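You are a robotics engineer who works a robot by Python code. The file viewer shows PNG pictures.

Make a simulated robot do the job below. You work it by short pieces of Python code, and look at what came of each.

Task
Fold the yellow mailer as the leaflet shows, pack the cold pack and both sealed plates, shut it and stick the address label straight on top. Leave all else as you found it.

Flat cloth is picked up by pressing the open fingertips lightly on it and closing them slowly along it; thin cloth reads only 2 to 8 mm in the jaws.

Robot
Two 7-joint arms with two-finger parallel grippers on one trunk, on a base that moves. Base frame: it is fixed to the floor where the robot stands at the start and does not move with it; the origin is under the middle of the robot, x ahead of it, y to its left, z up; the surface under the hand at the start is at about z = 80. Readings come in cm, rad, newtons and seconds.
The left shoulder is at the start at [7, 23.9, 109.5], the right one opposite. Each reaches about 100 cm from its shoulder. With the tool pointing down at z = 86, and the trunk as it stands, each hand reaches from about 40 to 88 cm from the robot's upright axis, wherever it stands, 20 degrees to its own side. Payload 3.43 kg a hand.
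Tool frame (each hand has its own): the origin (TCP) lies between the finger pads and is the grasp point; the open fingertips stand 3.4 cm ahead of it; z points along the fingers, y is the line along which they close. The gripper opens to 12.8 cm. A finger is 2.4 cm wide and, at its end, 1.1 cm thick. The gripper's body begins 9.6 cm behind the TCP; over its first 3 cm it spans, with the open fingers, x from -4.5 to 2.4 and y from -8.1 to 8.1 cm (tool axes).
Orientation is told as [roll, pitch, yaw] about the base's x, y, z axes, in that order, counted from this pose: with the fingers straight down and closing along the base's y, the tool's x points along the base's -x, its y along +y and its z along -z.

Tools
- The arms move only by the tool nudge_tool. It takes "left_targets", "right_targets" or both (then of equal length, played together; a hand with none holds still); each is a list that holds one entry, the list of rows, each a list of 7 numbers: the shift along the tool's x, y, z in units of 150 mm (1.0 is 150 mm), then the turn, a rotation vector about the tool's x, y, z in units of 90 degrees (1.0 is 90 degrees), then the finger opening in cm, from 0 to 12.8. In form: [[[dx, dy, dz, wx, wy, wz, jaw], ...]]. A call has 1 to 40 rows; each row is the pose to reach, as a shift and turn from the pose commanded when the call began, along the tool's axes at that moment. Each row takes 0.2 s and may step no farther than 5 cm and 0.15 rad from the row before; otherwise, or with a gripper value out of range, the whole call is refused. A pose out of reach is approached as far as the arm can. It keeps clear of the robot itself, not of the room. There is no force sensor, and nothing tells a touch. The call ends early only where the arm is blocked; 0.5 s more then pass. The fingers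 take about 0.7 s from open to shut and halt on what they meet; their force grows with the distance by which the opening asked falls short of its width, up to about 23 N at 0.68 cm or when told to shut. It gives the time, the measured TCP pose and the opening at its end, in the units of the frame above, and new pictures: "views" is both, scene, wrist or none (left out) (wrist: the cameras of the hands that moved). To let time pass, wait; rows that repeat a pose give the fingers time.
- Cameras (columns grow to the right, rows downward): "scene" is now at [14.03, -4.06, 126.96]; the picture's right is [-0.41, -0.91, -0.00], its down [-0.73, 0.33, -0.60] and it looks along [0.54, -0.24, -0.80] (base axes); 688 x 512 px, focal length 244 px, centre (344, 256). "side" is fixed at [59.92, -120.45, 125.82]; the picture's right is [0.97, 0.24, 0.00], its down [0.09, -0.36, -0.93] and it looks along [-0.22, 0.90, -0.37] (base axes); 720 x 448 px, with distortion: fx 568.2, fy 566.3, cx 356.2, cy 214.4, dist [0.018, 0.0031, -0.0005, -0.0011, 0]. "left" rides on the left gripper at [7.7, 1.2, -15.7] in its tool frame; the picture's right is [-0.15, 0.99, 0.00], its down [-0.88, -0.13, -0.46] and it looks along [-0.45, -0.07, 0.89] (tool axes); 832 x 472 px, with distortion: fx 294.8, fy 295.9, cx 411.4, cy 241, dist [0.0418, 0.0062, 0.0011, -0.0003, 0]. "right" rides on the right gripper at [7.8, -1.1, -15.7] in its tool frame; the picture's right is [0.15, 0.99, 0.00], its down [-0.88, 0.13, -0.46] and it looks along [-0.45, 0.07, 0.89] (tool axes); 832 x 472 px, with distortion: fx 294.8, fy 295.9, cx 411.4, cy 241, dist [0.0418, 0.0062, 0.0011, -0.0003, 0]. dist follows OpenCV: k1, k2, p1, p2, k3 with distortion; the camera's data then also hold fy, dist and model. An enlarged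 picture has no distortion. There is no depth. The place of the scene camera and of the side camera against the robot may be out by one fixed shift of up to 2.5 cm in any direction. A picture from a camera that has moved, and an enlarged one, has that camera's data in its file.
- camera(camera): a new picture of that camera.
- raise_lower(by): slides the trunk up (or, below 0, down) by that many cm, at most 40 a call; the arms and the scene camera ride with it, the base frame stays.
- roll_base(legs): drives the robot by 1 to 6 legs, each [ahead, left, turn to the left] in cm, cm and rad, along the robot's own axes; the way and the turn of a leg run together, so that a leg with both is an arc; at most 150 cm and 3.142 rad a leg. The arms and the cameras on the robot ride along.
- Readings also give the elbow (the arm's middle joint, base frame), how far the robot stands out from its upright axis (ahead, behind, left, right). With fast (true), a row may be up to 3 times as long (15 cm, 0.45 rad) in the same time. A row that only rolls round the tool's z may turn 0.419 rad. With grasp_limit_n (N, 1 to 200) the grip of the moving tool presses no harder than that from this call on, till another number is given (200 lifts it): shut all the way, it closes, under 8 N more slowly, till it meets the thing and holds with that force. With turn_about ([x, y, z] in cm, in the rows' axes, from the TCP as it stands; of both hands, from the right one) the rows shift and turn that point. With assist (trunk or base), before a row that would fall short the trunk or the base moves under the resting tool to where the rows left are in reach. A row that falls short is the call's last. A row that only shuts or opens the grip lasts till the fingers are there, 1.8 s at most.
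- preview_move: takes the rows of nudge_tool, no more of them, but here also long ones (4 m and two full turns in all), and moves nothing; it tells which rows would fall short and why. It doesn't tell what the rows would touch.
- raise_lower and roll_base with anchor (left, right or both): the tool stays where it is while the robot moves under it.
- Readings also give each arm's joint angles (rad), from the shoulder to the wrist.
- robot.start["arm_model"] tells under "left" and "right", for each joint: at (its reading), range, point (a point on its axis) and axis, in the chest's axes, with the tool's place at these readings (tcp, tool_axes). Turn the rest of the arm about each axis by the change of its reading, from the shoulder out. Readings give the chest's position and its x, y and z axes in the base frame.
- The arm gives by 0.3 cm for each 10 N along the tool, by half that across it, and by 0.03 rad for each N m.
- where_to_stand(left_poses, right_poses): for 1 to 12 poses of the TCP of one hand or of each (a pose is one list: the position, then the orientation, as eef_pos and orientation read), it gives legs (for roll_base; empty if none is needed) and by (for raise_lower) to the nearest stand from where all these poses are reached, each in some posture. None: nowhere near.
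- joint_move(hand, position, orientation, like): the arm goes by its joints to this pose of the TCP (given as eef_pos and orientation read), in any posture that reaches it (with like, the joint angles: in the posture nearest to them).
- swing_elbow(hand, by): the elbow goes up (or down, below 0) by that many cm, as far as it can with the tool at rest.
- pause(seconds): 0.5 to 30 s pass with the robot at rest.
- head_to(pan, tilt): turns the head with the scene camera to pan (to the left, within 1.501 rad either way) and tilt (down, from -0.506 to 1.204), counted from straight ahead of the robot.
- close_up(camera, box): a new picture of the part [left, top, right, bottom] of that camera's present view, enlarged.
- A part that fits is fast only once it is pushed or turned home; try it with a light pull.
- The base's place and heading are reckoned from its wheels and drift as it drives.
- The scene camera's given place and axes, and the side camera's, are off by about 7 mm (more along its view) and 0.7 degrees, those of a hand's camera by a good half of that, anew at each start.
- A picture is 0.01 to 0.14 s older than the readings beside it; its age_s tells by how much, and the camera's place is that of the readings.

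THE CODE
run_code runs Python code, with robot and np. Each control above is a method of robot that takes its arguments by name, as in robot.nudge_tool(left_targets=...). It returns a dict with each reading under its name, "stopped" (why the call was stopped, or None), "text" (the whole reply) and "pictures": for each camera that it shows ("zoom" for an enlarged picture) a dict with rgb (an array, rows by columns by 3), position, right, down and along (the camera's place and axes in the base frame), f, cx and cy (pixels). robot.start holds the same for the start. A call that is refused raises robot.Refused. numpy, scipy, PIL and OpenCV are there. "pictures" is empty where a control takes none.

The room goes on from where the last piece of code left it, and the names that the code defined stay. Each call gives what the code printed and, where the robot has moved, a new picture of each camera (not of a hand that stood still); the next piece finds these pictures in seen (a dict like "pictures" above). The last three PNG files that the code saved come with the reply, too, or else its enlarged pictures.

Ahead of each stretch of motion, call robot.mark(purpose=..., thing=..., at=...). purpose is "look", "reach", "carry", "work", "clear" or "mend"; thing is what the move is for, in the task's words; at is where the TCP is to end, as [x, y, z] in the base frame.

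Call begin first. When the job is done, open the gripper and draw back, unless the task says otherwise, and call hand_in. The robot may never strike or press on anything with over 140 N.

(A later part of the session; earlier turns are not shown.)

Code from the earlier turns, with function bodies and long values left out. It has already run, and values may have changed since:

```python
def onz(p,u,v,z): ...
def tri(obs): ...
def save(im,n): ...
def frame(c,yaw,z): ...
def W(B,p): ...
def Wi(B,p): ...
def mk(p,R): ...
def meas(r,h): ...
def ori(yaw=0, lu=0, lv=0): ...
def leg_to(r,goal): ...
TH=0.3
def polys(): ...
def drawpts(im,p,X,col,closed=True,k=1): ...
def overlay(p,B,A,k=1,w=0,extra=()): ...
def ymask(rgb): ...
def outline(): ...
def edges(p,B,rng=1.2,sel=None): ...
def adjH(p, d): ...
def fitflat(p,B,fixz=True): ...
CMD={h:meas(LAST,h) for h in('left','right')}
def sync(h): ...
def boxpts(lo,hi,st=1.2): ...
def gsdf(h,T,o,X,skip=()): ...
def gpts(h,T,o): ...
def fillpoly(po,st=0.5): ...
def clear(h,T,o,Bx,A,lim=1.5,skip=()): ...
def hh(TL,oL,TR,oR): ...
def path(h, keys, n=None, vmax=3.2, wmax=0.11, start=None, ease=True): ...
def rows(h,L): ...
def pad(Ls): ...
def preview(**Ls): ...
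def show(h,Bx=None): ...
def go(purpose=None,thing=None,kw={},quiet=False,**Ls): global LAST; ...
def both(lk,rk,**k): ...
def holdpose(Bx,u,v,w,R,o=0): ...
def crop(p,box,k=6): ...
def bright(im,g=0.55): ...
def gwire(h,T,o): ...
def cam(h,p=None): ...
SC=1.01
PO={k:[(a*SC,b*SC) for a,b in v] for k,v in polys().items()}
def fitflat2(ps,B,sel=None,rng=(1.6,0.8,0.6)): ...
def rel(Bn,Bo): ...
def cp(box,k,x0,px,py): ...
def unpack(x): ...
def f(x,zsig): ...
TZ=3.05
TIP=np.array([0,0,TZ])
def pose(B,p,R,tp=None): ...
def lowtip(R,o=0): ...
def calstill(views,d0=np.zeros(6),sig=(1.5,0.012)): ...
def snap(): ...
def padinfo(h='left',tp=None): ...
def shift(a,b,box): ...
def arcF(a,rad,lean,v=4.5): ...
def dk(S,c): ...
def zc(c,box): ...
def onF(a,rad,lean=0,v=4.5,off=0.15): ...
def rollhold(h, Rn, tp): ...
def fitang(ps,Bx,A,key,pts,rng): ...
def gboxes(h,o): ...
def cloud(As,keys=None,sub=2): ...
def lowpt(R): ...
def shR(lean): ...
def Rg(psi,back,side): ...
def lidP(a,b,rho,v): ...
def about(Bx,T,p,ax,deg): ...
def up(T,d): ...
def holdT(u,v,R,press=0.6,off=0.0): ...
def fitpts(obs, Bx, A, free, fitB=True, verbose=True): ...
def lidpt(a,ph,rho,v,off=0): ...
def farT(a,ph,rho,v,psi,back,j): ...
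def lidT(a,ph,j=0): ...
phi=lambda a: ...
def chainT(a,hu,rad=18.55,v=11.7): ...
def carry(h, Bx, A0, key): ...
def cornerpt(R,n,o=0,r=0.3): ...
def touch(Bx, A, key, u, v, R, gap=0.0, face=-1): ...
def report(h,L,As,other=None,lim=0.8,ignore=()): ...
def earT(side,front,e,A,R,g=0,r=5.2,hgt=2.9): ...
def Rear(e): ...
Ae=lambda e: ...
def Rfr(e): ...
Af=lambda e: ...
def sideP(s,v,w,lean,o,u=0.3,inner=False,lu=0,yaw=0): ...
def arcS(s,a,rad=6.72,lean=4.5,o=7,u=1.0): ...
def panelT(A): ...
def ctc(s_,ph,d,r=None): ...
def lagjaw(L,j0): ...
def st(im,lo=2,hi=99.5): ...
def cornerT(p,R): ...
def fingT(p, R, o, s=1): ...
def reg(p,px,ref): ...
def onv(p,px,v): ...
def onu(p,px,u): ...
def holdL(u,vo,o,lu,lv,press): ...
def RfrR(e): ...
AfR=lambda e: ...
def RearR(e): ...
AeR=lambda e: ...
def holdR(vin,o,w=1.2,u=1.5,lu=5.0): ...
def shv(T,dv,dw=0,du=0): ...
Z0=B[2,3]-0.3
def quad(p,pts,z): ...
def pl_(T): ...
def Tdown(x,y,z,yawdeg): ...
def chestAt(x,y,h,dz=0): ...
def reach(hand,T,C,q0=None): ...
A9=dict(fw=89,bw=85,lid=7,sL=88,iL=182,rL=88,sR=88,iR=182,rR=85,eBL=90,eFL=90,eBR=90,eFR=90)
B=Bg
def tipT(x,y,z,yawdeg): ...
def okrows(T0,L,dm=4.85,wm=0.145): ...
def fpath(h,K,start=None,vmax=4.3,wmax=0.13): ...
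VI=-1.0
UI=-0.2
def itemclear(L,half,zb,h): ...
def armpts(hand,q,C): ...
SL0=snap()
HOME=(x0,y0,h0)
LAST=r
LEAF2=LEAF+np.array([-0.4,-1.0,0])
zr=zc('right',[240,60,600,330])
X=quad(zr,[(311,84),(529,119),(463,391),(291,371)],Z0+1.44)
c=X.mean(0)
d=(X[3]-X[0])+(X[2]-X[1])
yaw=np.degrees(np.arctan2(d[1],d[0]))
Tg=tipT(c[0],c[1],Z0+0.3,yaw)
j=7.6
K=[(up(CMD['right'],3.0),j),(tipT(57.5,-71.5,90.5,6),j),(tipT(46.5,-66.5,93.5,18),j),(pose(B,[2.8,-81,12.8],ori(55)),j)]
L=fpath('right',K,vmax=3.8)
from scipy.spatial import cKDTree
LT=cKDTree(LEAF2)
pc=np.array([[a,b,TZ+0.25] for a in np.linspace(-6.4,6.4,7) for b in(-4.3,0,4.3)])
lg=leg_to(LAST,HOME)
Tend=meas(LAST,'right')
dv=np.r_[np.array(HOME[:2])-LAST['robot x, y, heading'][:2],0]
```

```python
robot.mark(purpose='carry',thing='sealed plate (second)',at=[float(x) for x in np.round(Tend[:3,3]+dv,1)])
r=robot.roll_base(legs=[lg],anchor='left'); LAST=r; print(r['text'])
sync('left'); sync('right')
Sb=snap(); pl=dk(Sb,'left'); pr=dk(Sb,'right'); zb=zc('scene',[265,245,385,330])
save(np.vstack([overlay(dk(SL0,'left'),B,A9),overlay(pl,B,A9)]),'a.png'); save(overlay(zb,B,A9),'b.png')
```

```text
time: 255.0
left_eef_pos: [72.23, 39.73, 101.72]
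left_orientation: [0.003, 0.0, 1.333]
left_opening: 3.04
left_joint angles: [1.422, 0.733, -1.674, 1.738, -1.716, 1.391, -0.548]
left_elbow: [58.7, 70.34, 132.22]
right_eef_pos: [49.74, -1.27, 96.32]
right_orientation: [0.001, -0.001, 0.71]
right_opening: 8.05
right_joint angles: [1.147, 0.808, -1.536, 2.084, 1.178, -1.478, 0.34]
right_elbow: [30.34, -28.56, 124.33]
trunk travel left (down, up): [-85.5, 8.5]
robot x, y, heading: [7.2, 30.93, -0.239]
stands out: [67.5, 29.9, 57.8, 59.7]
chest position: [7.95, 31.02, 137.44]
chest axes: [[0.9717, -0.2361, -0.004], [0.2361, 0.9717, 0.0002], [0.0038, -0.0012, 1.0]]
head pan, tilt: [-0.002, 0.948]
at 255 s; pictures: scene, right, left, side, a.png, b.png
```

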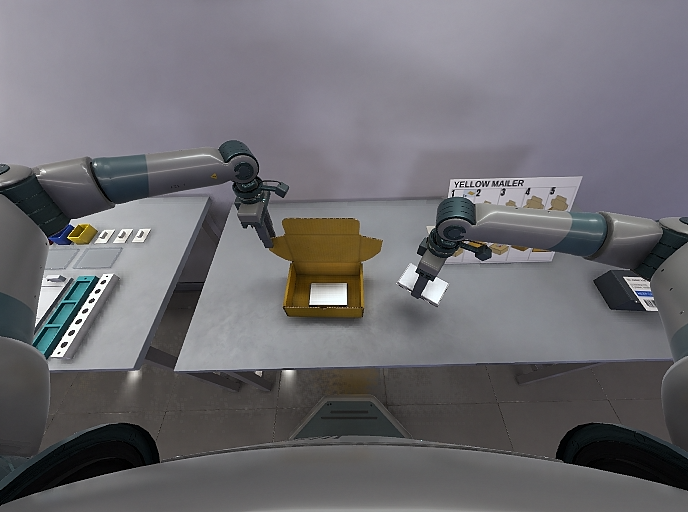

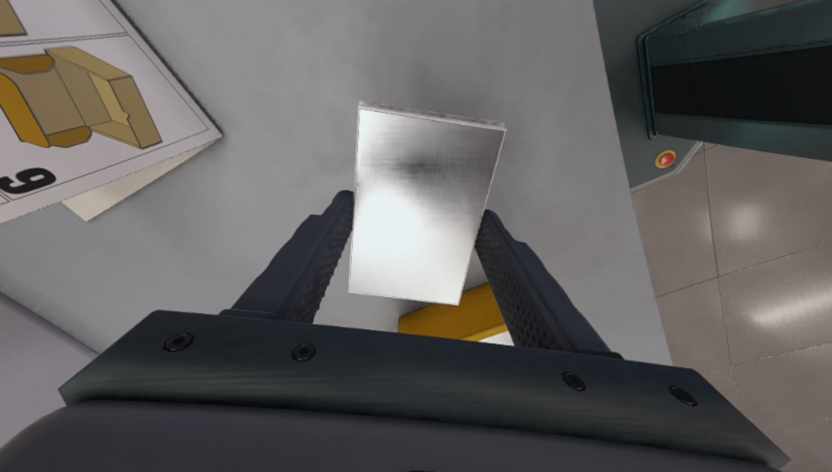

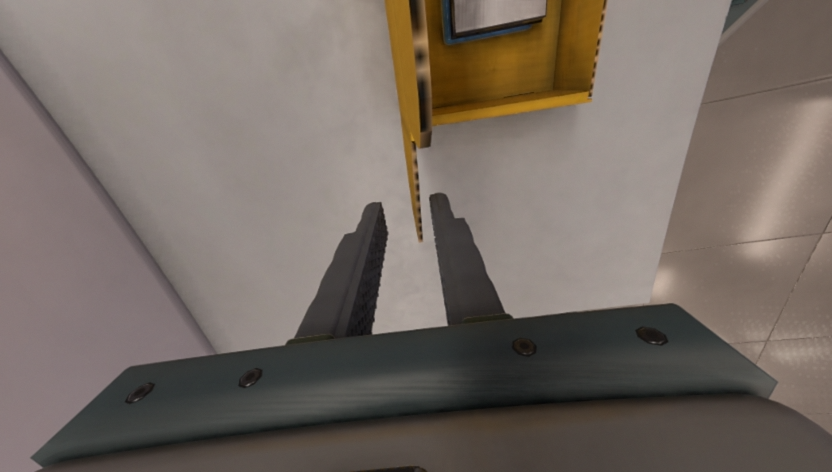

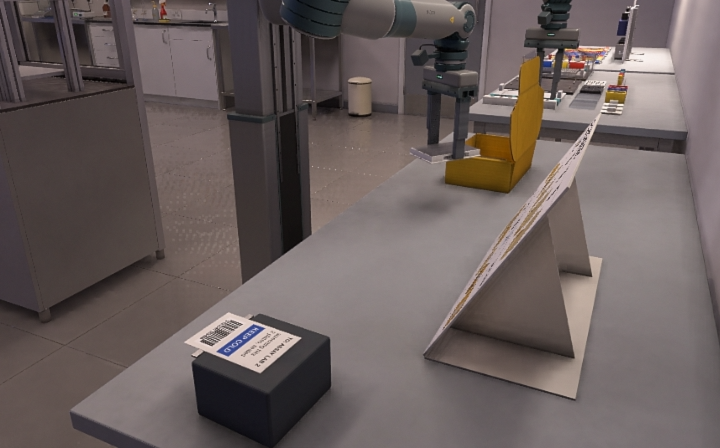

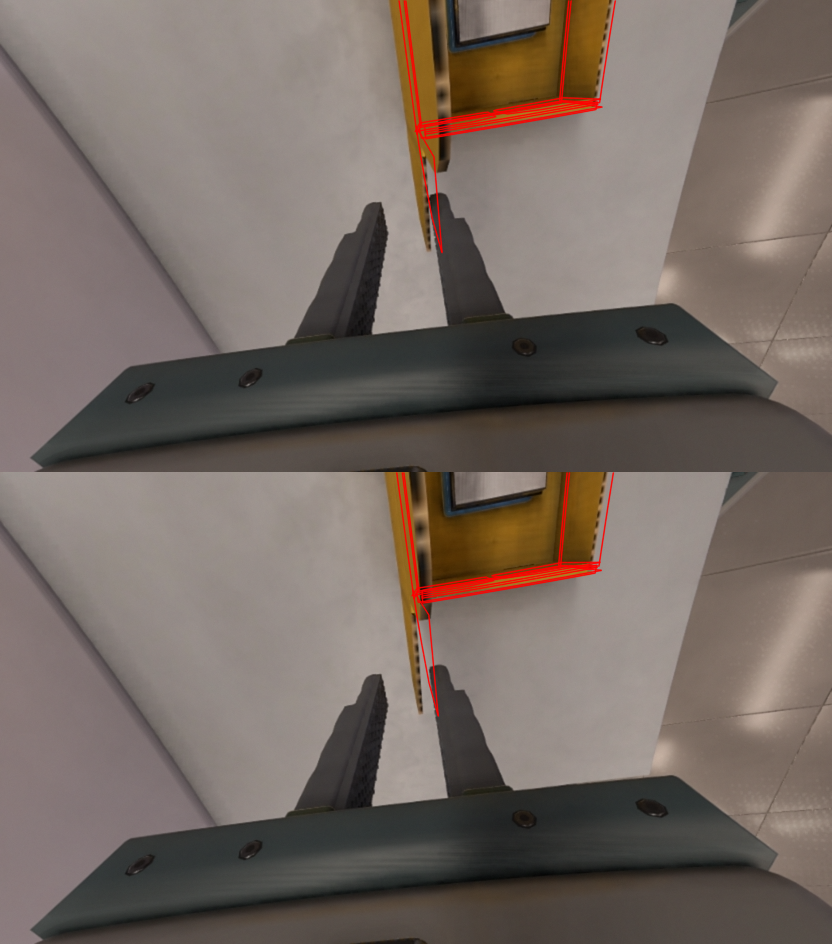

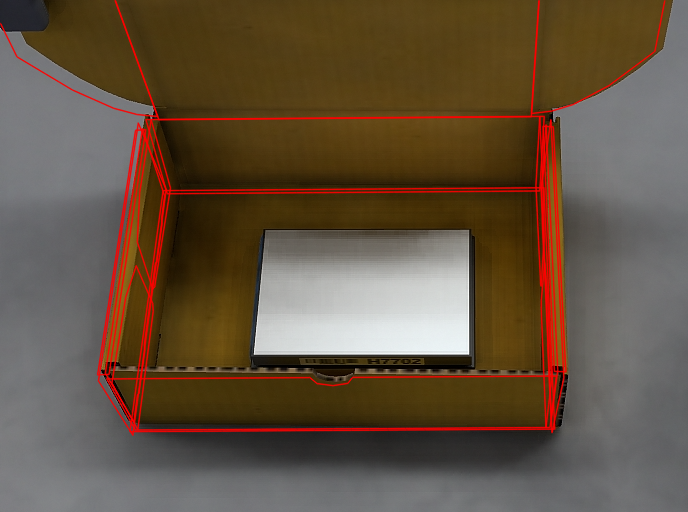

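```python
B=B@frame([0.25,0],0,0); A9['lid']=5; j=7.6
K=[(pose(B,[-1.6,-17,11.6],ori(80)),j),(pose(B,[-0.9,-5.0,10.6],ori(90)),j),(pose(B,[-0.5,VI+0.2,8.0],ori(90)),j),(pose(B,[UI,VI+0.2,4.4],ori(90)),j)]
L=fpath('right',K,vmax=3.8); print(len(L))
report('right',[(T,8.1) for T,_ in L],[A9]*len(L),(meas(LAST,'left'),3),lim=1.2); itemclear(L,(6.6,4.3),0.25,1.44)
r=go('carry','sealed plate (second)',right=L)
zr=zc('right',[240,40,600,330]); save(bright(zr['rgb'],0.7),'a.png')
X=quad(zr,[(311,84),(529,119),(463,391),(291,371)],Z0+1.44) if False else None
zb=zc('scene',[285,255,365,320]); save(bright(zb['rgb'],0.7),'b.png')
```

```text
11
0 [ -2.62 -27.17  12.44] {} leaf  
1 [ -2.33 -24.72  12.24] {} leaf  
2 [ -2.03 -21.84  12.  ] {} leaf  
3 [ -1.73 -18.61  11.73] {} leaf  
4 [ -1.47 -15.11  11.46] {} leaf  
5 [ -1.26 -11.36  11.25] {} leaf  
6 [-1.08 -7.7  10.96] {} leaf  
7 [-0.86 -4.43 10.47] {} leaf  
8 [-0.63 -1.27  8.86] {} leaf  hand 3.3
9 [-0.34 -0.77  6.77] {} leaf  hand 2.8
10 [-0.2 -0.8  4.4] {} leaf  hand 2.7
item [-4.9 -7.9  8.6] [3.7 5.3 8.6]
item [-4.6 -7.4  6.5] [4.  5.8 6.5]
item [-4.5 -7.4  4.2] [4.1 5.8 4.2]
t 257.8 rows 11 chest z 137.39
right tip(box) [-0.11 -0.63  4.39] meas-cmd [ 0.09  0.17 -0.01] rot [ 0.11 -0.17  0.08] jaw 8.05 q [ 1.11  0.12 -1.67  1.56  1.1  -1.42 -0.08]
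at 258 s; pictures: scene, right, side, a.png, b.png
```

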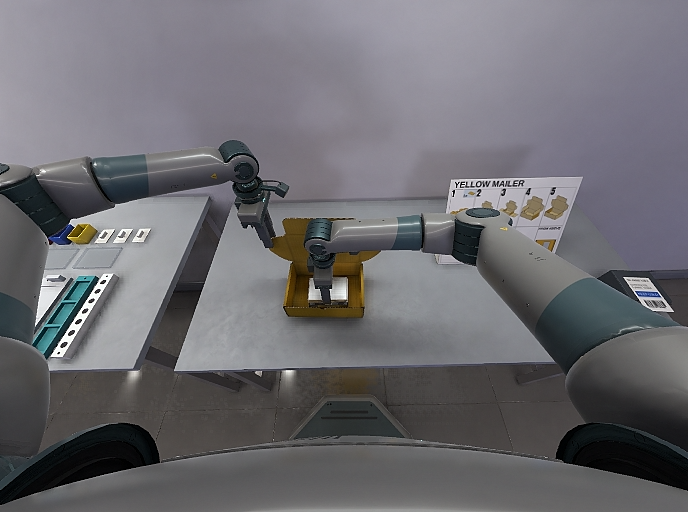

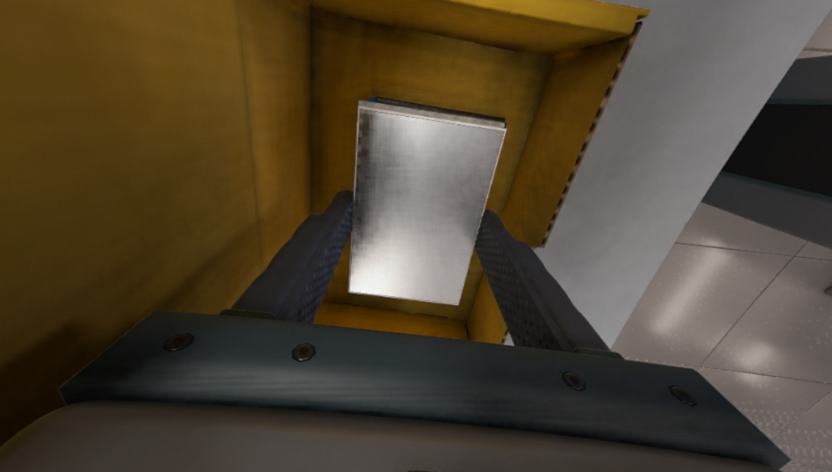

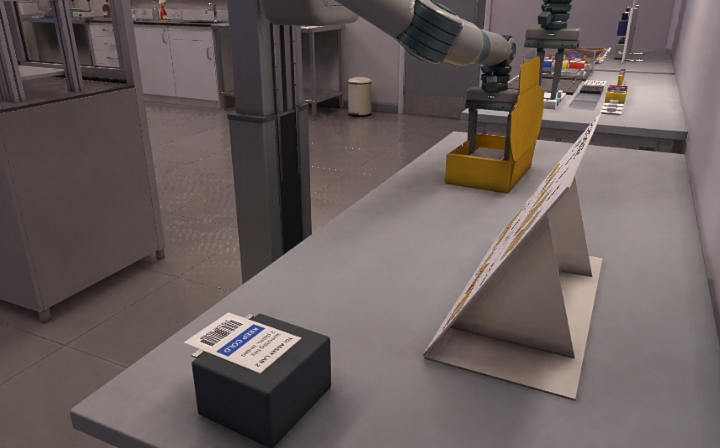

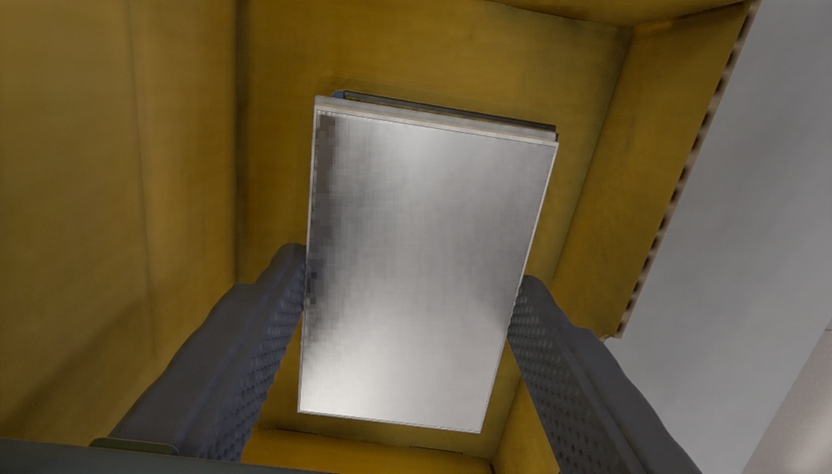

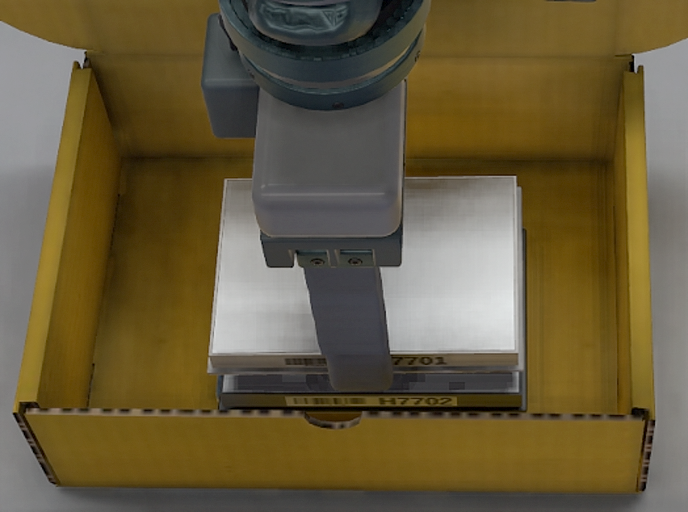

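```python
zB=B[2,3]
a=np.array([Wi(B,onz(zr,*p,zB+2.95)) for p in((345,97),(558,136))]); b=np.array([Wi(B,onz(zr,*p,zB+5.58)) for p in((316,109),(557,146))]); print(a,b,(a-b).mean(0))
a2=np.array([Wi(B,onz(zb,*p,zB+2.95)) for p in((221,391),(521,393))]); b2=np.array([Wi(B,onz(zb,*p,zB+5.58)) for p in((211,353),(519,353))]); print(a2,b2,(a2-b2).mean(0))
```

```text
[[ 2.83 -7.19  2.95]
 [-5.27 -7.02  2.95]] [[ 3.45 -6.84  5.58]
 [-4.52 -6.87  5.58]] [-0.69 -0.25 -2.63]
[[-4.83  4.92  2.95]
 [-4.99 -7.3   2.95]] [[-4.38  5.02  5.58]
 [-4.46 -7.22  5.58]] [-0.49 -0.09 -2.63]
at 258 s; pictures: none, as the robot has not moved
```

```python
Td=pose(B,[UI-0.6,VI+0.05,3.12],ori(90))
L=[(up(Td,0.7),j),(up(Td,0.25),j),(Td,j)]
r=go('carry','sealed plate (second)',right=L)
r=go('clear','sealed plate (second)',right=[(Td,9.5)],quiet=True)
zr2=zc('right',[240,40,600,330]); save(bright(zr2['rgb'],0.7),'a.png'); zb=zc('scene',[285,255,365,320]); save(bright(zb['rgb'],0.7),'b.png')
```

```text
t 258.7 rows 3 chest z 137.41
right tip(box) [-0.76 -0.95  3.39] meas-cmd [0.04 0.   0.27] rot [ 0.11 -0.17  0.08] jaw 8.05 q [ 1.1   0.13 -1.68  1.56  1.09 -1.41 -0.07]
at 259 s; pictures: scene, right, side, a.png, b.png
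```

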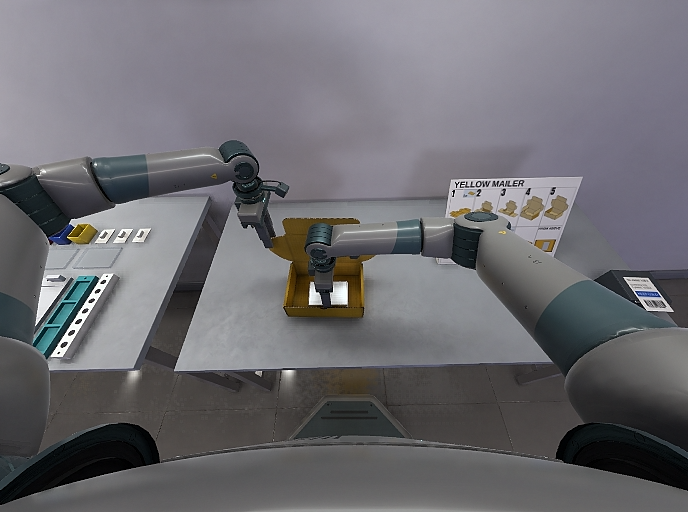

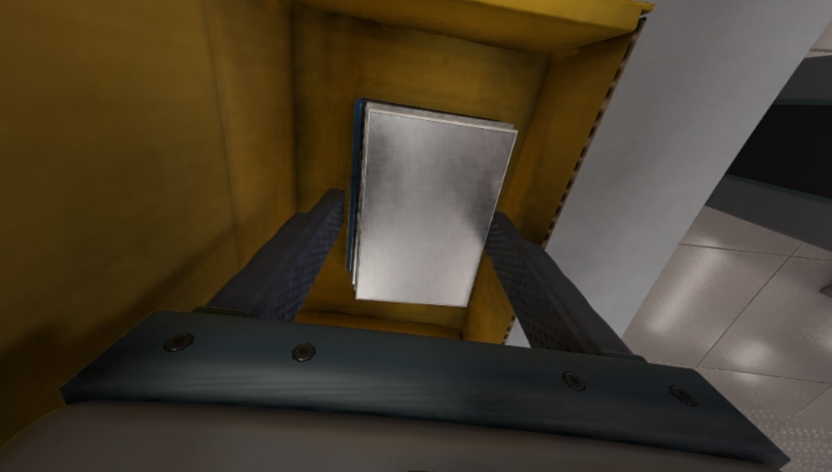

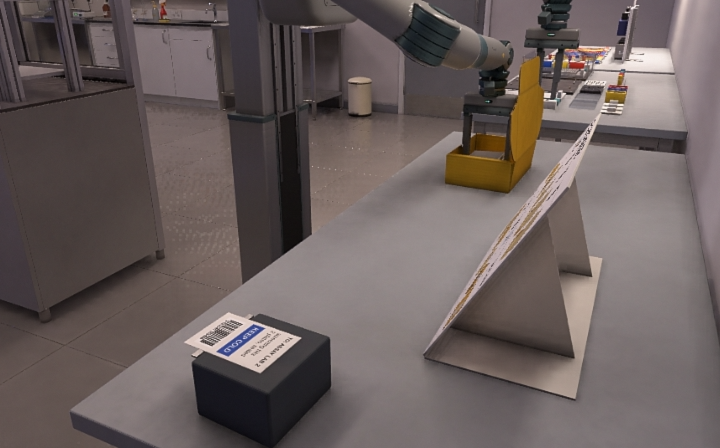

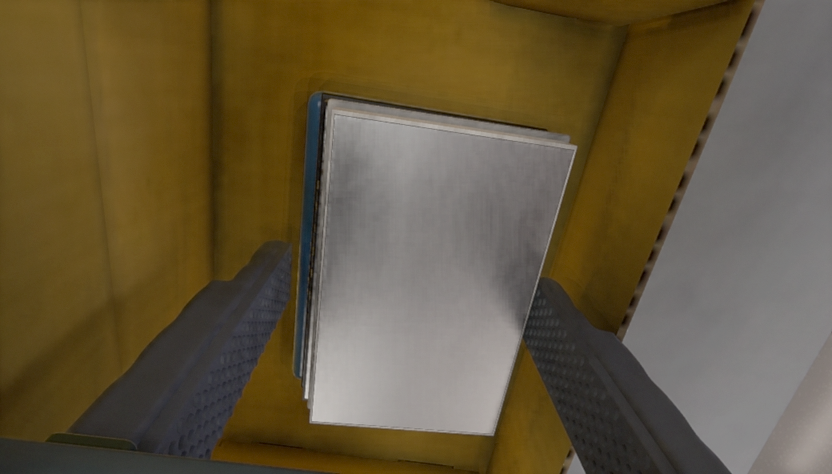

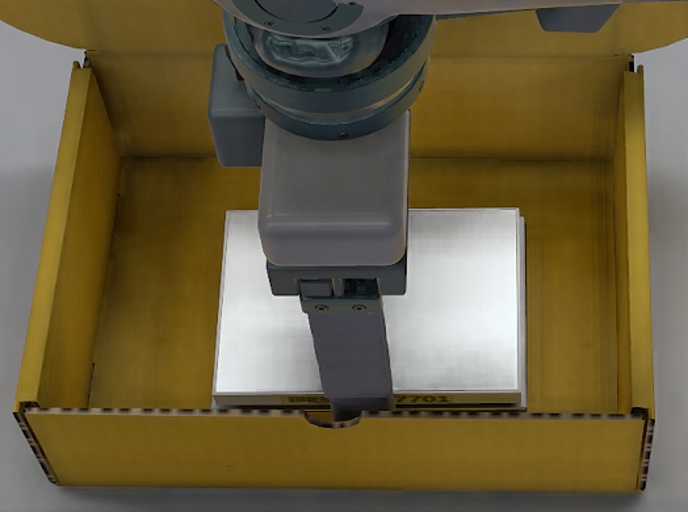

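```python
print(PO); print(A9,SC,TH,TIP); show('left'); show('right')
S=snap()
save(bright(overlay(dk(S,'scene'),B,A9,2)),'a.png'); save(bright(S['right']['rgb']),'b.png'); save(bright(S['left']['rgb']),'c.png')
```

```text
{'base': [(-7.878, -11.9685), (7.878, -11.9685), (7.878, 11.9685), (-7.878, 11.9685)], 'fw': [(-7.878, 11.716), (-15.351999999999999, 11.716), (-15.351999999999999, 1.1110000000000002), (-14.544, 0.808), (-14.241, 0.0), (-14.544, -0.808), (-15.351999999999999, -1.1110000000000002), (-15.351999999999999, -11.716), (-7.878, -11.716)], 'bw': [(7.878, 11.716), (15.351999999999999, 11.716), (15.351999999999999, -11.716), (7.878, -11.716)], 'lid': [(15.351999999999999, 10.958499999999999), (30.805, 10.958499999999999), (30.805, -10.958499999999999), (15.351999999999999, -10.958499999999999)], 'tuck': [(30.805, 10.504000000000001), (35.754, 10.504000000000001), (37.168, 9.898000000000001), (37.774, 8.484), (37.774, -8.484), (37.168, -9.898000000000001), (35.754, -10.504000000000001), (30.805, -10.504000000000001)], 'eFL': [(-8.3325, 11.615), (-8.3325, 18.836499999999997), (-8.686, 19.19), (-13.5845, 19.19), (-14.847, 16.665), (-15.15, 11.615)], 'eBL': [(8.282, 11.615), (8.282, 18.836499999999997), (8.6355, 19.19), (13.5845, 19.19), (14.847, 16.665), (15.15, 11.615)], 'dL': [(15.7055, 10.958499999999999), (15.958, 12.120000000000001), (16.665, 13.331999999999999), (18.685, 15.251), (22.119, 17.473000000000003), (27.926499999999997, 17.473000000000003), (30.0475, 10.958499999999999)], 'sL': [(-8.0295, 11.9685), (-8.0295, 19.593999999999998), (8.0295, 19.593999999999998), (8.0295, 11.9685)], 'rL': [(-7.6255, 19.593999999999998), (-7.6255, 20.2), (7.6255, 20.2), (7.6255, 19.593999999999998)], 'iL': [(-7.6255, 20.2), (-7.373, 27.5225), (-5.757000000000001, 27.5225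), (-5.555, 27.8255), (-2.8785000000000003, 27.8255), (-2.6765, 27.5225), (2.6765, 27.5225), (2.8785000000000003, 27.8255), (5.555, 27.8255), (5.757000000000001, 27.5225), (7.373, 27.5225), (7.6255, 20.2)], 'eFR': [(-8.3325, -11.615), (-8.3325, -18.836499999999997), (-8.686, -19.19), (-13.5845, -19.19), (-14.847, -16.665), (-15.15, -11.615)], 'eBR': [(8.282, -11.615), (8.282, -18.836499999999997), (8.6355, -19.19), (13.5845, -19.19), (14.847, -16.665), (15.15, -11.615)], 'dR': [(15.7055, -10.958499999999999), (15.958, -12.120000000000001), (16.665, -13.331999999999999), (18.685, -15.251), (22.119, -17.473000000000003), (27.926499999999997, -17.473000000000003), (30.0475, -10.958499999999999)], 'sR': [(-8.0295, -11.9685), (-8.0295, -19.593999999999998), (8.0295, -19.593999999999998), (8.0295, -11.9685)], 'rR': [(-7.6255, -19.593999999999998), (-7.6255, -20.2), (7.6255, -20.2), (7.6255, -19.593999999999998)], 'iR': [(-7.6255, -20.2), (-7.373, -27.5225), (-5.757000000000001, -27.5225), (-5.555, -27.8255), (-2.8785000000000003, -27.8255), (-2.6765, -27.5225), (2.6765, -27.5225), (2.8785000000000003, -27.8255), (5.555, -27.8255), (5.757000000000001, -27.5225), (7.373, -27.5225), (7.6255, -20.2)]}
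{'fw': 89, 'bw': 85, 'lid': 5, 'sL': 88, 'iL': 182, 'rL': 88, 'sR': 88, 'iR': 182, 'rR': 85, 'eBL': 90, 'eFL': 90, 'eBR': 90, 'eFR': 90} 1.01 0.3 [0.   0.   3.05]
left tip(box) [ 9.36 16.12 17.96] meas-cmd [ 0.05  0.07 -0.04] rot [-0.    0.11  0.  ] jaw 3.04 q [ 1.42  0.73 -1.67  1.74 -1.72  1.39 -0.55]
right tip(box) [-0.77 -0.8   3.21] meas-cmd [0.03 0.15 0.09] rot [ 0.11  0.11 -0.04] jaw 9.45 q [ 1.1   0.12 -1.68  1.55  1.1  -1.41 -0.08]
at 259 s; pictures: a.png, b.png, c.png
```

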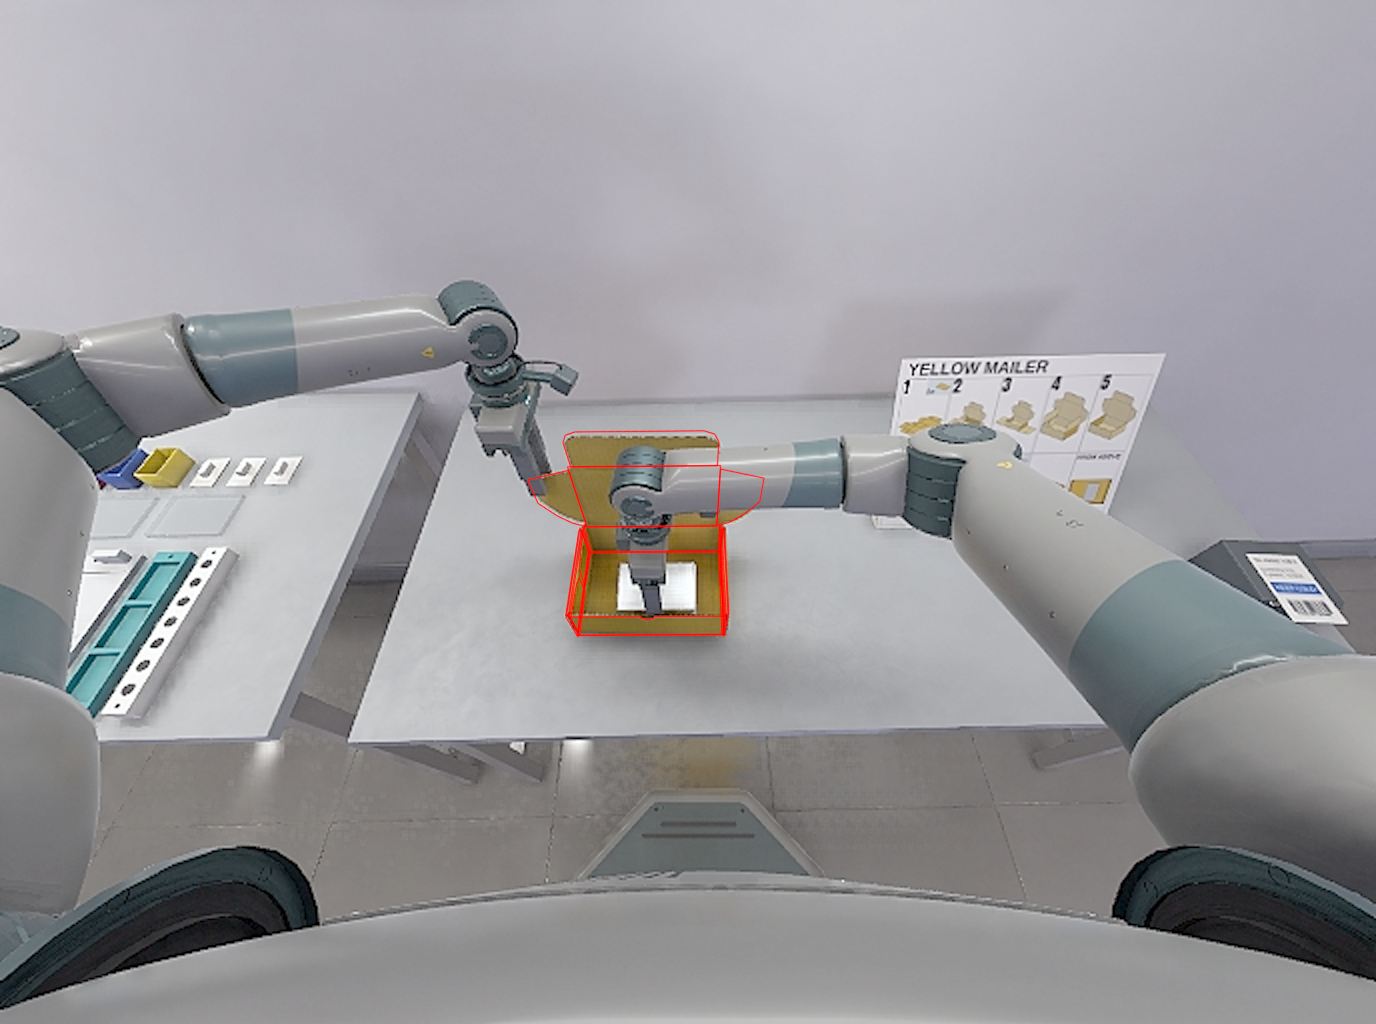

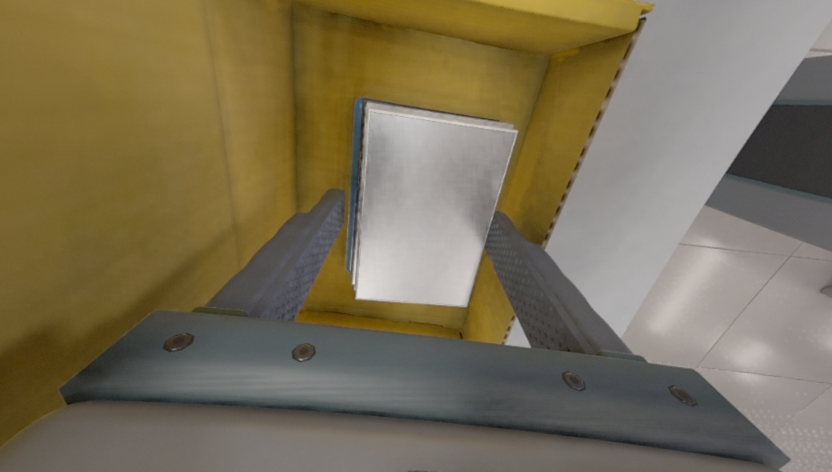

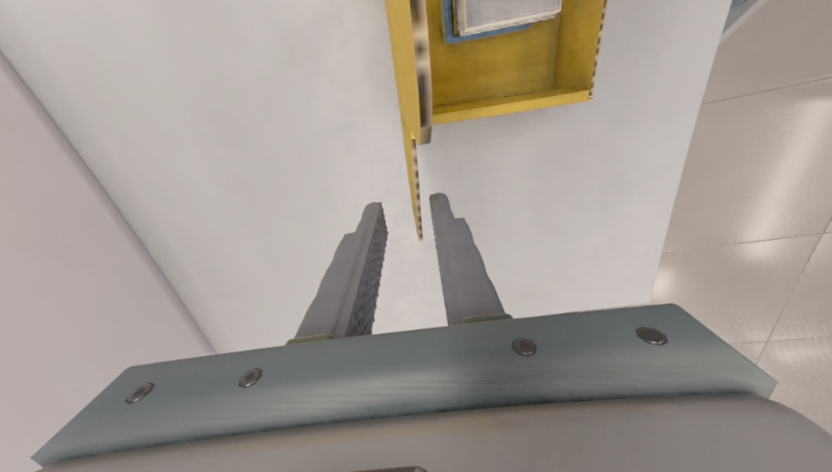

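```python
zl=zc('left',[340,0,660,260]); zs=zc('scene',[245,200,405,330]); zd=zc('side',[300,60,620,300])
save(bright(overlay(zl,B,A9)),'a.png'); save(bright(overlay(zs,B,A9)),'b.png'); save(bright(overlay(zd,B,A9)),'c.png')
print(zl['rgb'].shape,zs['rgb'].shape,zd['rgb'].shape)
print(gboxes('right',3))
```

```text
(474, 832, 3) (512, 688, 3) (450, 720, 3)
[('tip', [-1.2, 1.5, -0.9], [1.2, 2.65, 3.05]), ('fin', [-1.45, 1.5, -9.6], [1.45, 3.2, -0.9]), ('tip', [-1.2, -2.65, -0.9], [1.2, -1.5, 3.05]), ('fin', [-1.45, -3.2, -9.6], [1.45, -1.5, -0.9]), ('body', [-4.5, -6.8, -12.6], [2.4, 6.8, -9.6]), ('body2', [-4.5, -7.2, -17.0], [2.8, 7.2, -12.6]), ('cam', [5.5, -3.3000000000000003, -20], [10.6, 1.1, -14.8]), ('rod', [2.4, -2.3, -20.5], [6, 0.09999999999999987, -17]), ('wrist', [-4.3, -4.3, -30], [4.3, 4.3, -17.0])]
at 259 s; pictures: a.png, b.png, c.png
```

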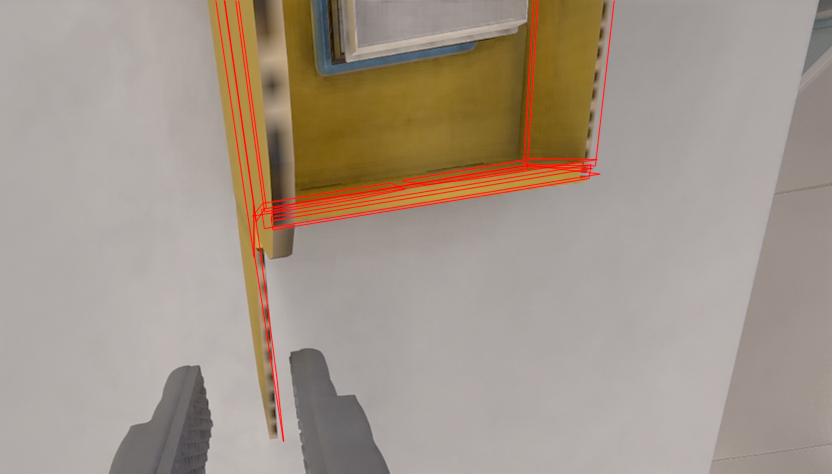

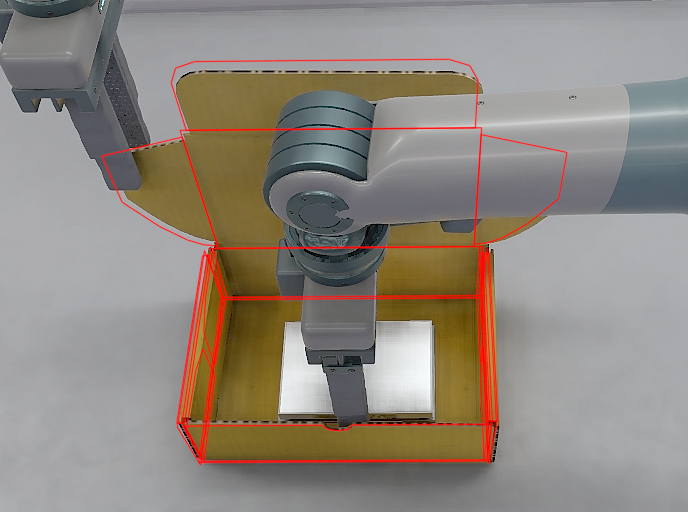

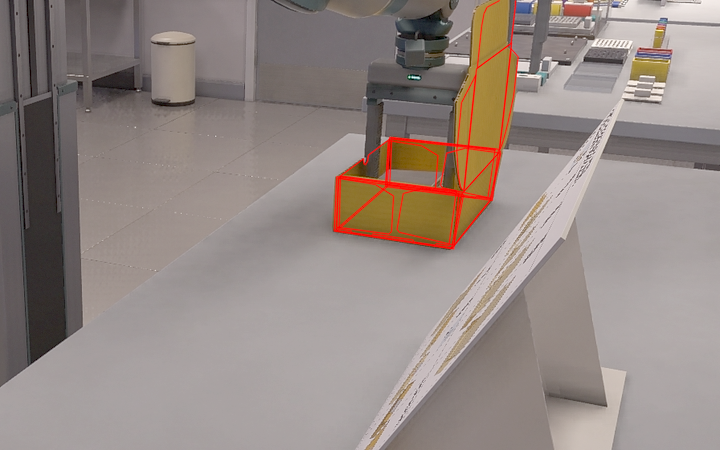

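```python
zl2=zc('left',[380,60,480,160]); zs2=zc('scene',[255,205,385,265]); zd2=zc('side',[470,20,590,140])
save(bright(zl2['rgb']),'a.png'); save(bright(zs2['rgb']),'b.png'); save(bright(np.vstack([zd2['rgb'],overlay(zd2,B,A9)])),'c.png')
print(zl2['rgb'].shape,zs2['rgb'].shape,zd2['rgb'].shape)
```

```text
(474, 832, 3) (512, 688, 3) (450, 720, 3)
at 259 s; pictures: a.png, b.png, c.png
```

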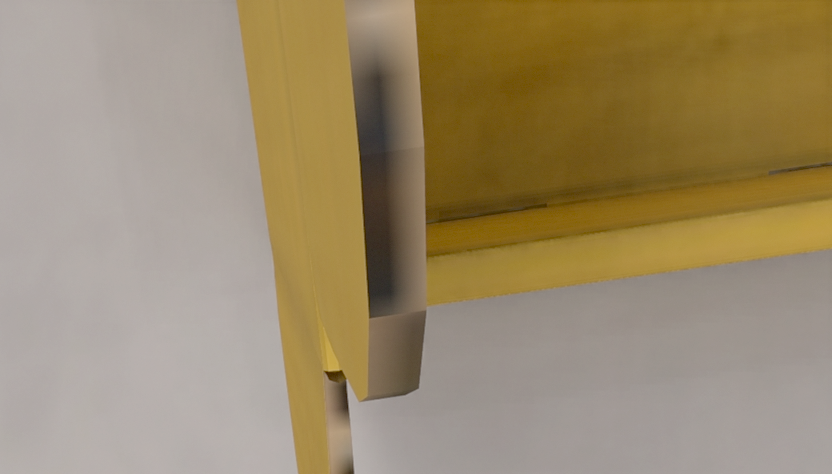

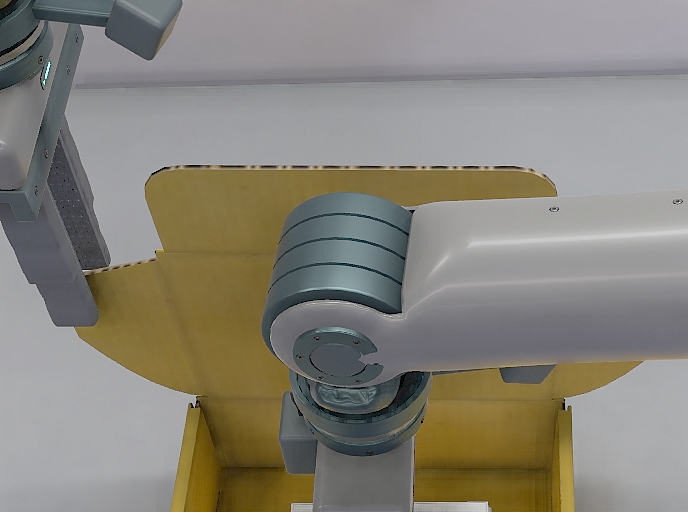

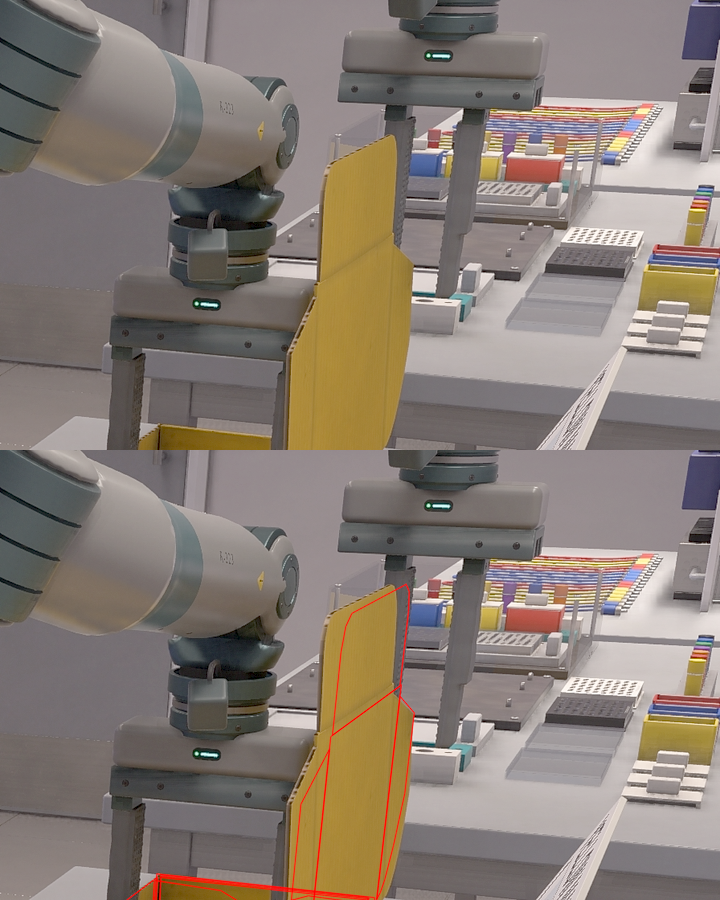

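```python
h_=-0.15
obs=[(zd2,'dR',(27.65,-17.3,h_),(290,347)),(zd2,'dR',(29.75,-10.85,h_),(313,293)),(zd2,'lid',(30.5,-10.85,h_),(317,283)),(zd2,'tuck',(35.4,-10.4,h_),(322,190)),(zd2,'tuck',(37.4,-8.4,h_),(333,163)),(zd2,'tuck',(37.4,8.4,h_),(391,136)),(zd2,'dL',(27.65,17.3,h_),(412,263)),
(zs2,'tuck',(37.4,8.4,h_),(177,167)),(zs2,'tuck',(35.4,10.4,h_),(146,185)),(zs2,'tuck',(37.4,-8.4,h_),(520,168)),(zs2,'tuck',(35.4,-10.4,h_),(556,190)),(zs2,'lid',(30.5,10.85,h_),(156,251)),(zs2,'dL',(21.9,17.3,h_),(78,335)),
(zl2,'tuck',(37.4,8.4,h_),(392,152)),(zl2,'tuck',(36.8,9.8,h_),(397,315)),(zl2,'lid',(30.5,10.85,h_),(334,372)),(zl,'dL',(27.65,17.3,h_),(274,437)),(zl,'sL',(-7.95,19.4,-0.3),(590,178)),
(zs,'sL',(-7.95,11.85,-0.3),(197,462)),(zs,'sR',(-7.95,-11.85,-0.3),(495,461)),(zs,'sL',(-7.95,19.4,-0.3),(179,421)),(zs,'sR',(-7.95,-19.4,-0.3),(498,421))]
Bn,An=fitpts(obs,B,A9,['lid','tuck','dL','dR','bw'])
T=panelT(An)
for k,q in (('lid',(15.35,10.9)),('lid',(30.8,10.9)),('tuck',(37.77,0)),('dL',(27.9,17.47)),('dR',(27.9,-17.47))): print(k,W(T[k],[*q,-0.15]))
print(tri([(zs2,177,167),(zd2,391,136),(zl2,392,152)]), Wi(Bn,tri([(zs2,177,167),(zd2,391,136),(zl2,392,152)])[0]))
print(Wi(Bn,tri([(zs2,156,251),(zl2,334,372)])[0]))
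print(Wi(Bn,W(meas(LAST,'left'),TIP)),Wi(Bn,W(meas(LAST,'right'),TIP)))
```

```text
shift [ 0.27 -0.22 -0.83] {'lid': 3.2, 'tuck': 1.0, 'dL': -3.3, 'dR': -1.5, 'bw': 88.6} res cm [0.4  0.41 0.18 0.71 0.04 0.22 0.26 0.23 0.35 0.21 0.09 0.09 0.09 1.09 0.2  0.31 0.16 0.11 0.28 0.21 0.3  0.34]
lid [ 8.06 10.9   7.32]
lid [ 7.55 10.9  22.76]
tuck [ 7.21  0.   29.72]
dL [ 8.03 17.46 19.88]
dR [  7.82 -17.47  19.87]
(array([ 68.81,  32.8 , 110.14]), array([0.44, 0.2 , 0.47])) [ 7.24  8.83 29.47]
[ 7.8  11.08 22.42]
[ 8.85 16.47 17.96] [-1.04 -0.6   3.21]
at 259 s; pictures: none, as the robot has not moved
```

```python
B=Bn; A10=dict(An); A10['dL']=-2.; A10['dR']=-1.
def AA(**k): a=dict(A10); a.update(k); return a
def flapgrip(key,A,r=5.2,w=18.0):
    s=1 if key=='dL' else -1; T=panelT(A)[key]
    p=W(T,[15.35+(w-7.32),s*(10.908+r),-0.15]); return pose(B,p,ori(90))
def flaporbit(key,Tg,A0):
    G=np.linalg.inv(B@panelT(A0)[key])@Tg
    return lambda phi: B@panelT({**A0,key:phi})[key]@G
def sm(a,b,n,k=0.4):
    s=np.arange(1,n+1)/n; s=(1-k)*s+k*(3*s**2-2*s**3); return a+(b-a)*s
TgL=flapgrip('dL',A10); fL=flaporbit('dL',TgL,A10); TgR=flapgrip('dR',A10); fR=flaporbit('dR',TgR,A10)
print(Wi(B,W(TgL,TIP)),Wi(B,W(TgR,TIP)))
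pr=Wi(B,W(CMD['right'],TIP)); print(pr)
R90=ori(90); g=Wi(B,W(TgR,TIP))
K=[(pose(B,pr+[-0.3,0,0.7],R90),9.5),(pose(B,pr+[-0.3,-0.2,3.2],R90),9.5),(pose(B,[-1.6,-2.8,11],R90),8.5),(pose(B,[-1.4,-9.5,18.5],R90),4),(pose(B,[3,-15,23.3],R90),3.2),(pose(B,[g[0]-0.3,g[1],23.2],R90),3.2),(pose(B,g+[0,0,3],R90),3.2),(TgR,3.2)]
LR=[(pose(B,pr+[-0.25,0,0.35],R90),9.5)]
LR+=fpath('right',K,start=LR[0],vmax=3.0)
phis=list(sm(-2,138,20))+[138]*3+list(sm(138,97,6))
LL=path('left',[(TgL,3.0)],2)+[(TgL,0)]*4+[(fL(p),0) for p in phis]+[(fL(97),0),(fL(97),3.0),(fL(97),3.0)]
ph=[-2]*6+phis+[97]*3
print(len(LR),len(LL),okrows(CMD['left'],LL),okrows(CMD['right'],LR))
P_=pad({'left':LL,'right':LR})
for i,((TL,jl),(TR,jr),p) in enumerate(zip(P_['left'],P_['right'],ph)):
    A_=AA(dL=p)
    print(i,round(p),{k:v for k,v in clear('left',TL,max(jl,0.3),B,A_,1.2).items() if k!='dL'},'| R',Wi(B,W(TR,TIP)),clear('right',TR,jr,B,A_,1.2),'hh',hh(TL,jl,TR,jr)[0])
preview(left=LL,right=LR)
```

```text
[ 7.89 16.1  18.  ] [  7.8  -16.11  18.  ]
[-1.06 -0.74  3.12]
16 38 False True
0 -2 {} | R [-1.31 -0.74  3.47] {'fw': (0.11, 'fin')} hh 2.93
1 -2 {} | R [-1.37 -0.77  4.41] {'fw': (0.54, 'tip')} hh 2.52
2 -2 {} | R [-1.37 -0.98  6.57] {'fw': (0.61, 'tip')} hh 2.68
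3 -2 {} | R [-1.47 -1.67  8.77] {} hh 3.32
4 -2 {} | R [-1.6  -2.82 11.04] {} hh 4.41
5 -2 {} | R [-1.7  -4.33 13.25] {} hh 5.84
6 3 {} | R [-1.76 -6.28 15.42] {} hh 7.12
7 8 {} | R [-1.61 -8.42 17.49] {} hh 9.06
8 14 {} | R [ -1.03 -10.49  19.48] {} hh 10.98
9 21 {} | R [  0.35 -12.57  21.63] {} hh 12.99
10 28 {} | R [  2.13 -14.35  23.09] {} hh 14.76
11 35 {} | R [  4.32 -15.52  23.29] {} hh 16.04
12 43 {} | R [  7.14 -16.07  23.23] {} hh 16.81
13 51 {} | R [  7.77 -16.11  21.79] {} hh 17.18
14 60 {} | R [  7.8  -16.11  19.66] {} hh 17.64
15 68 {} | R [  7.8  -16.11  18.  ] {} hh 17.23
16 76 {} | R [  7.8  -16.11  18.  ] {} hh 16.63
17 85 {} | R [  7.8  -16.11  18.  ] {} hh 16.16
18 93 {} | R [  7.8  -16.11  18.  ] {} hh 15.38
19 101 {} | R [  7.8  -16.11  18.  ] {} hh 14.11
20 108 {'tuck': (1.05, 'body')} | R [  7.8  -16.11  18.  ] {} hh 13.06
21 115 {'tuck': (0.94, 'body')} | R [  7.8  -16.11  18.  ] {} hh 12.28
22 122 {'tuck': (0.9, 'body')} | R [  7.8  -16.11  18.  ] {} hh 11.7
23 128 {'tuck': (0.88, 'body')} | R [  7.8  -16.11  18.  ] {} hh 11.3
24 133 {'tuck': (0.86, 'body')} | R [  7.8  -16.11  18.  ] {} hh 11.05
25 138 {'lid': (1.09, 'fin'), 'tuck': (0.84, 'body')} | R [  7.8  -16.11  18.  ] {} hh 10.92
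26 138 {'lid': (1.09, 'fin'), 'tuck': (0.84, 'body')} | R [  7.8  -16.11  18.  ] {} hh 10.92
27 138 {'lid': (1.09, 'fin'), 'tuck': (0.84, 'body')} | R [  7.8  -16.11  18.  ] {} hh 10.92
28 138 {'lid': (1.09, 'fin'), 'tuck': (0.84, 'body')} | R [  7.8  -16.11  18.  ] {} hh 10.92
29 133 {'tuck': (0.86, 'body')} | R [  7.8  -16.11  18.  ] {} hh 11.08
30 126 {'tuck': (0.88, 'body')} | R [  7.8  -16.11  18.  ] {} hh 11.45
31 118 {'tuck': (0.92, 'body')} | R [  7.8  -16.11  18.  ] {} hh 12.08
32 109 {'tuck': (1.01, 'body')} | R [  7.8  -16.11  18.  ] {} hh 12.92
33 102 {} | R [  7.8  -16.11  18.  ] {} hh 13.87
34 97 {} | R [  7.8  -16.11  18.  ] {} hh 14.71
35 97 {} | R [  7.8  -16.11  18.  ] {} hh 14.71
36 97 {} | R [  7.8  -16.11  18.  ] {} hh 14.71
37 97 {} | R [  7.8  -16.11  18.  ] {} hh 14.71
every row is in reach
at 259 s; pictures: scene, side
```

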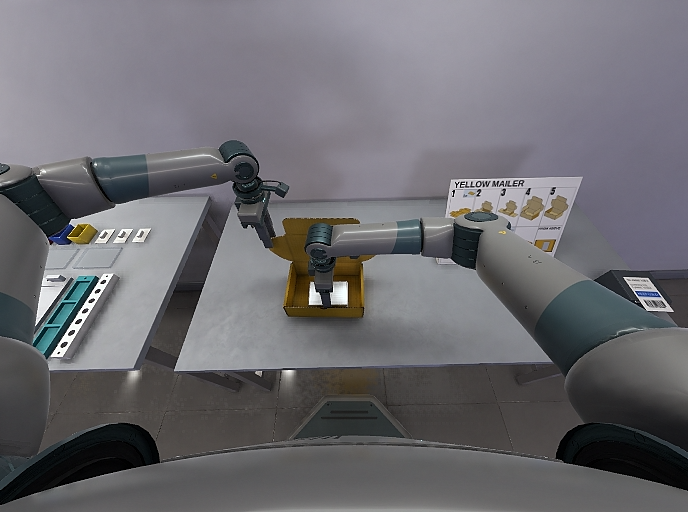

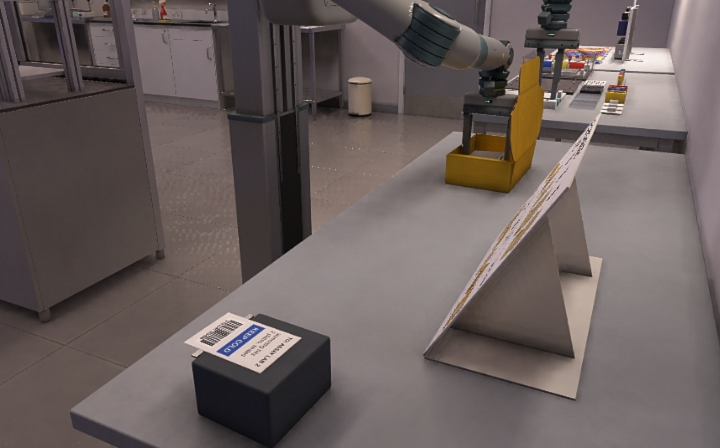

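```python
LR=[(pose(B,pr+[-0.2,0,0.45],R90),9.5)]
K[0]=(pose(B,pr+[-0.27,0,0.9],R90),9.5)
LR+=fpath('right',K,start=LR[0],vmax=3.0)
n=len(LR)
LL=[(CMD['left'],3.0)]*(n-6)+path('left',[(TgL,3.0)],3)+[(TgL,0)]*3
print(okrows(CMD['left'],LL),okrows(CMD['right'],LR))
go('reach','dust flaps of the mailer lid',right=LR,left=LL)
S=snap()
save(bright(overlay(zc('scene',[245,200,405,330]),B,A10)),'a.png'); save(bright(overlay(dk(S,'right'),B,A10)),'b.png'); save(bright(overlay(dk(S,'left'),B,A10)),'c.png')
```

```text
True True
t 263.6 rows 16 chest z 137.22
right tip(box) [  7.8  -16.1   18.05] meas-cmd [0.   0.   0.05] rot [ 0.06 -0.06  0.16] jaw 3.21 q [ 1.31  0.46 -1.52  1.72  1.33 -1.54 -0.3 ]
left tip(box) [ 7.93 16.22 17.92] meas-cmd [ 0.04  0.12 -0.08] rot [ 0.06 -0.17  0.04] jaw 0.21 q [ 1.42  0.74 -1.67  1.78 -1.73  1.39 -0.53]
at 264 s; pictures: scene, right, left, side, a.png, b.png, c.png
```

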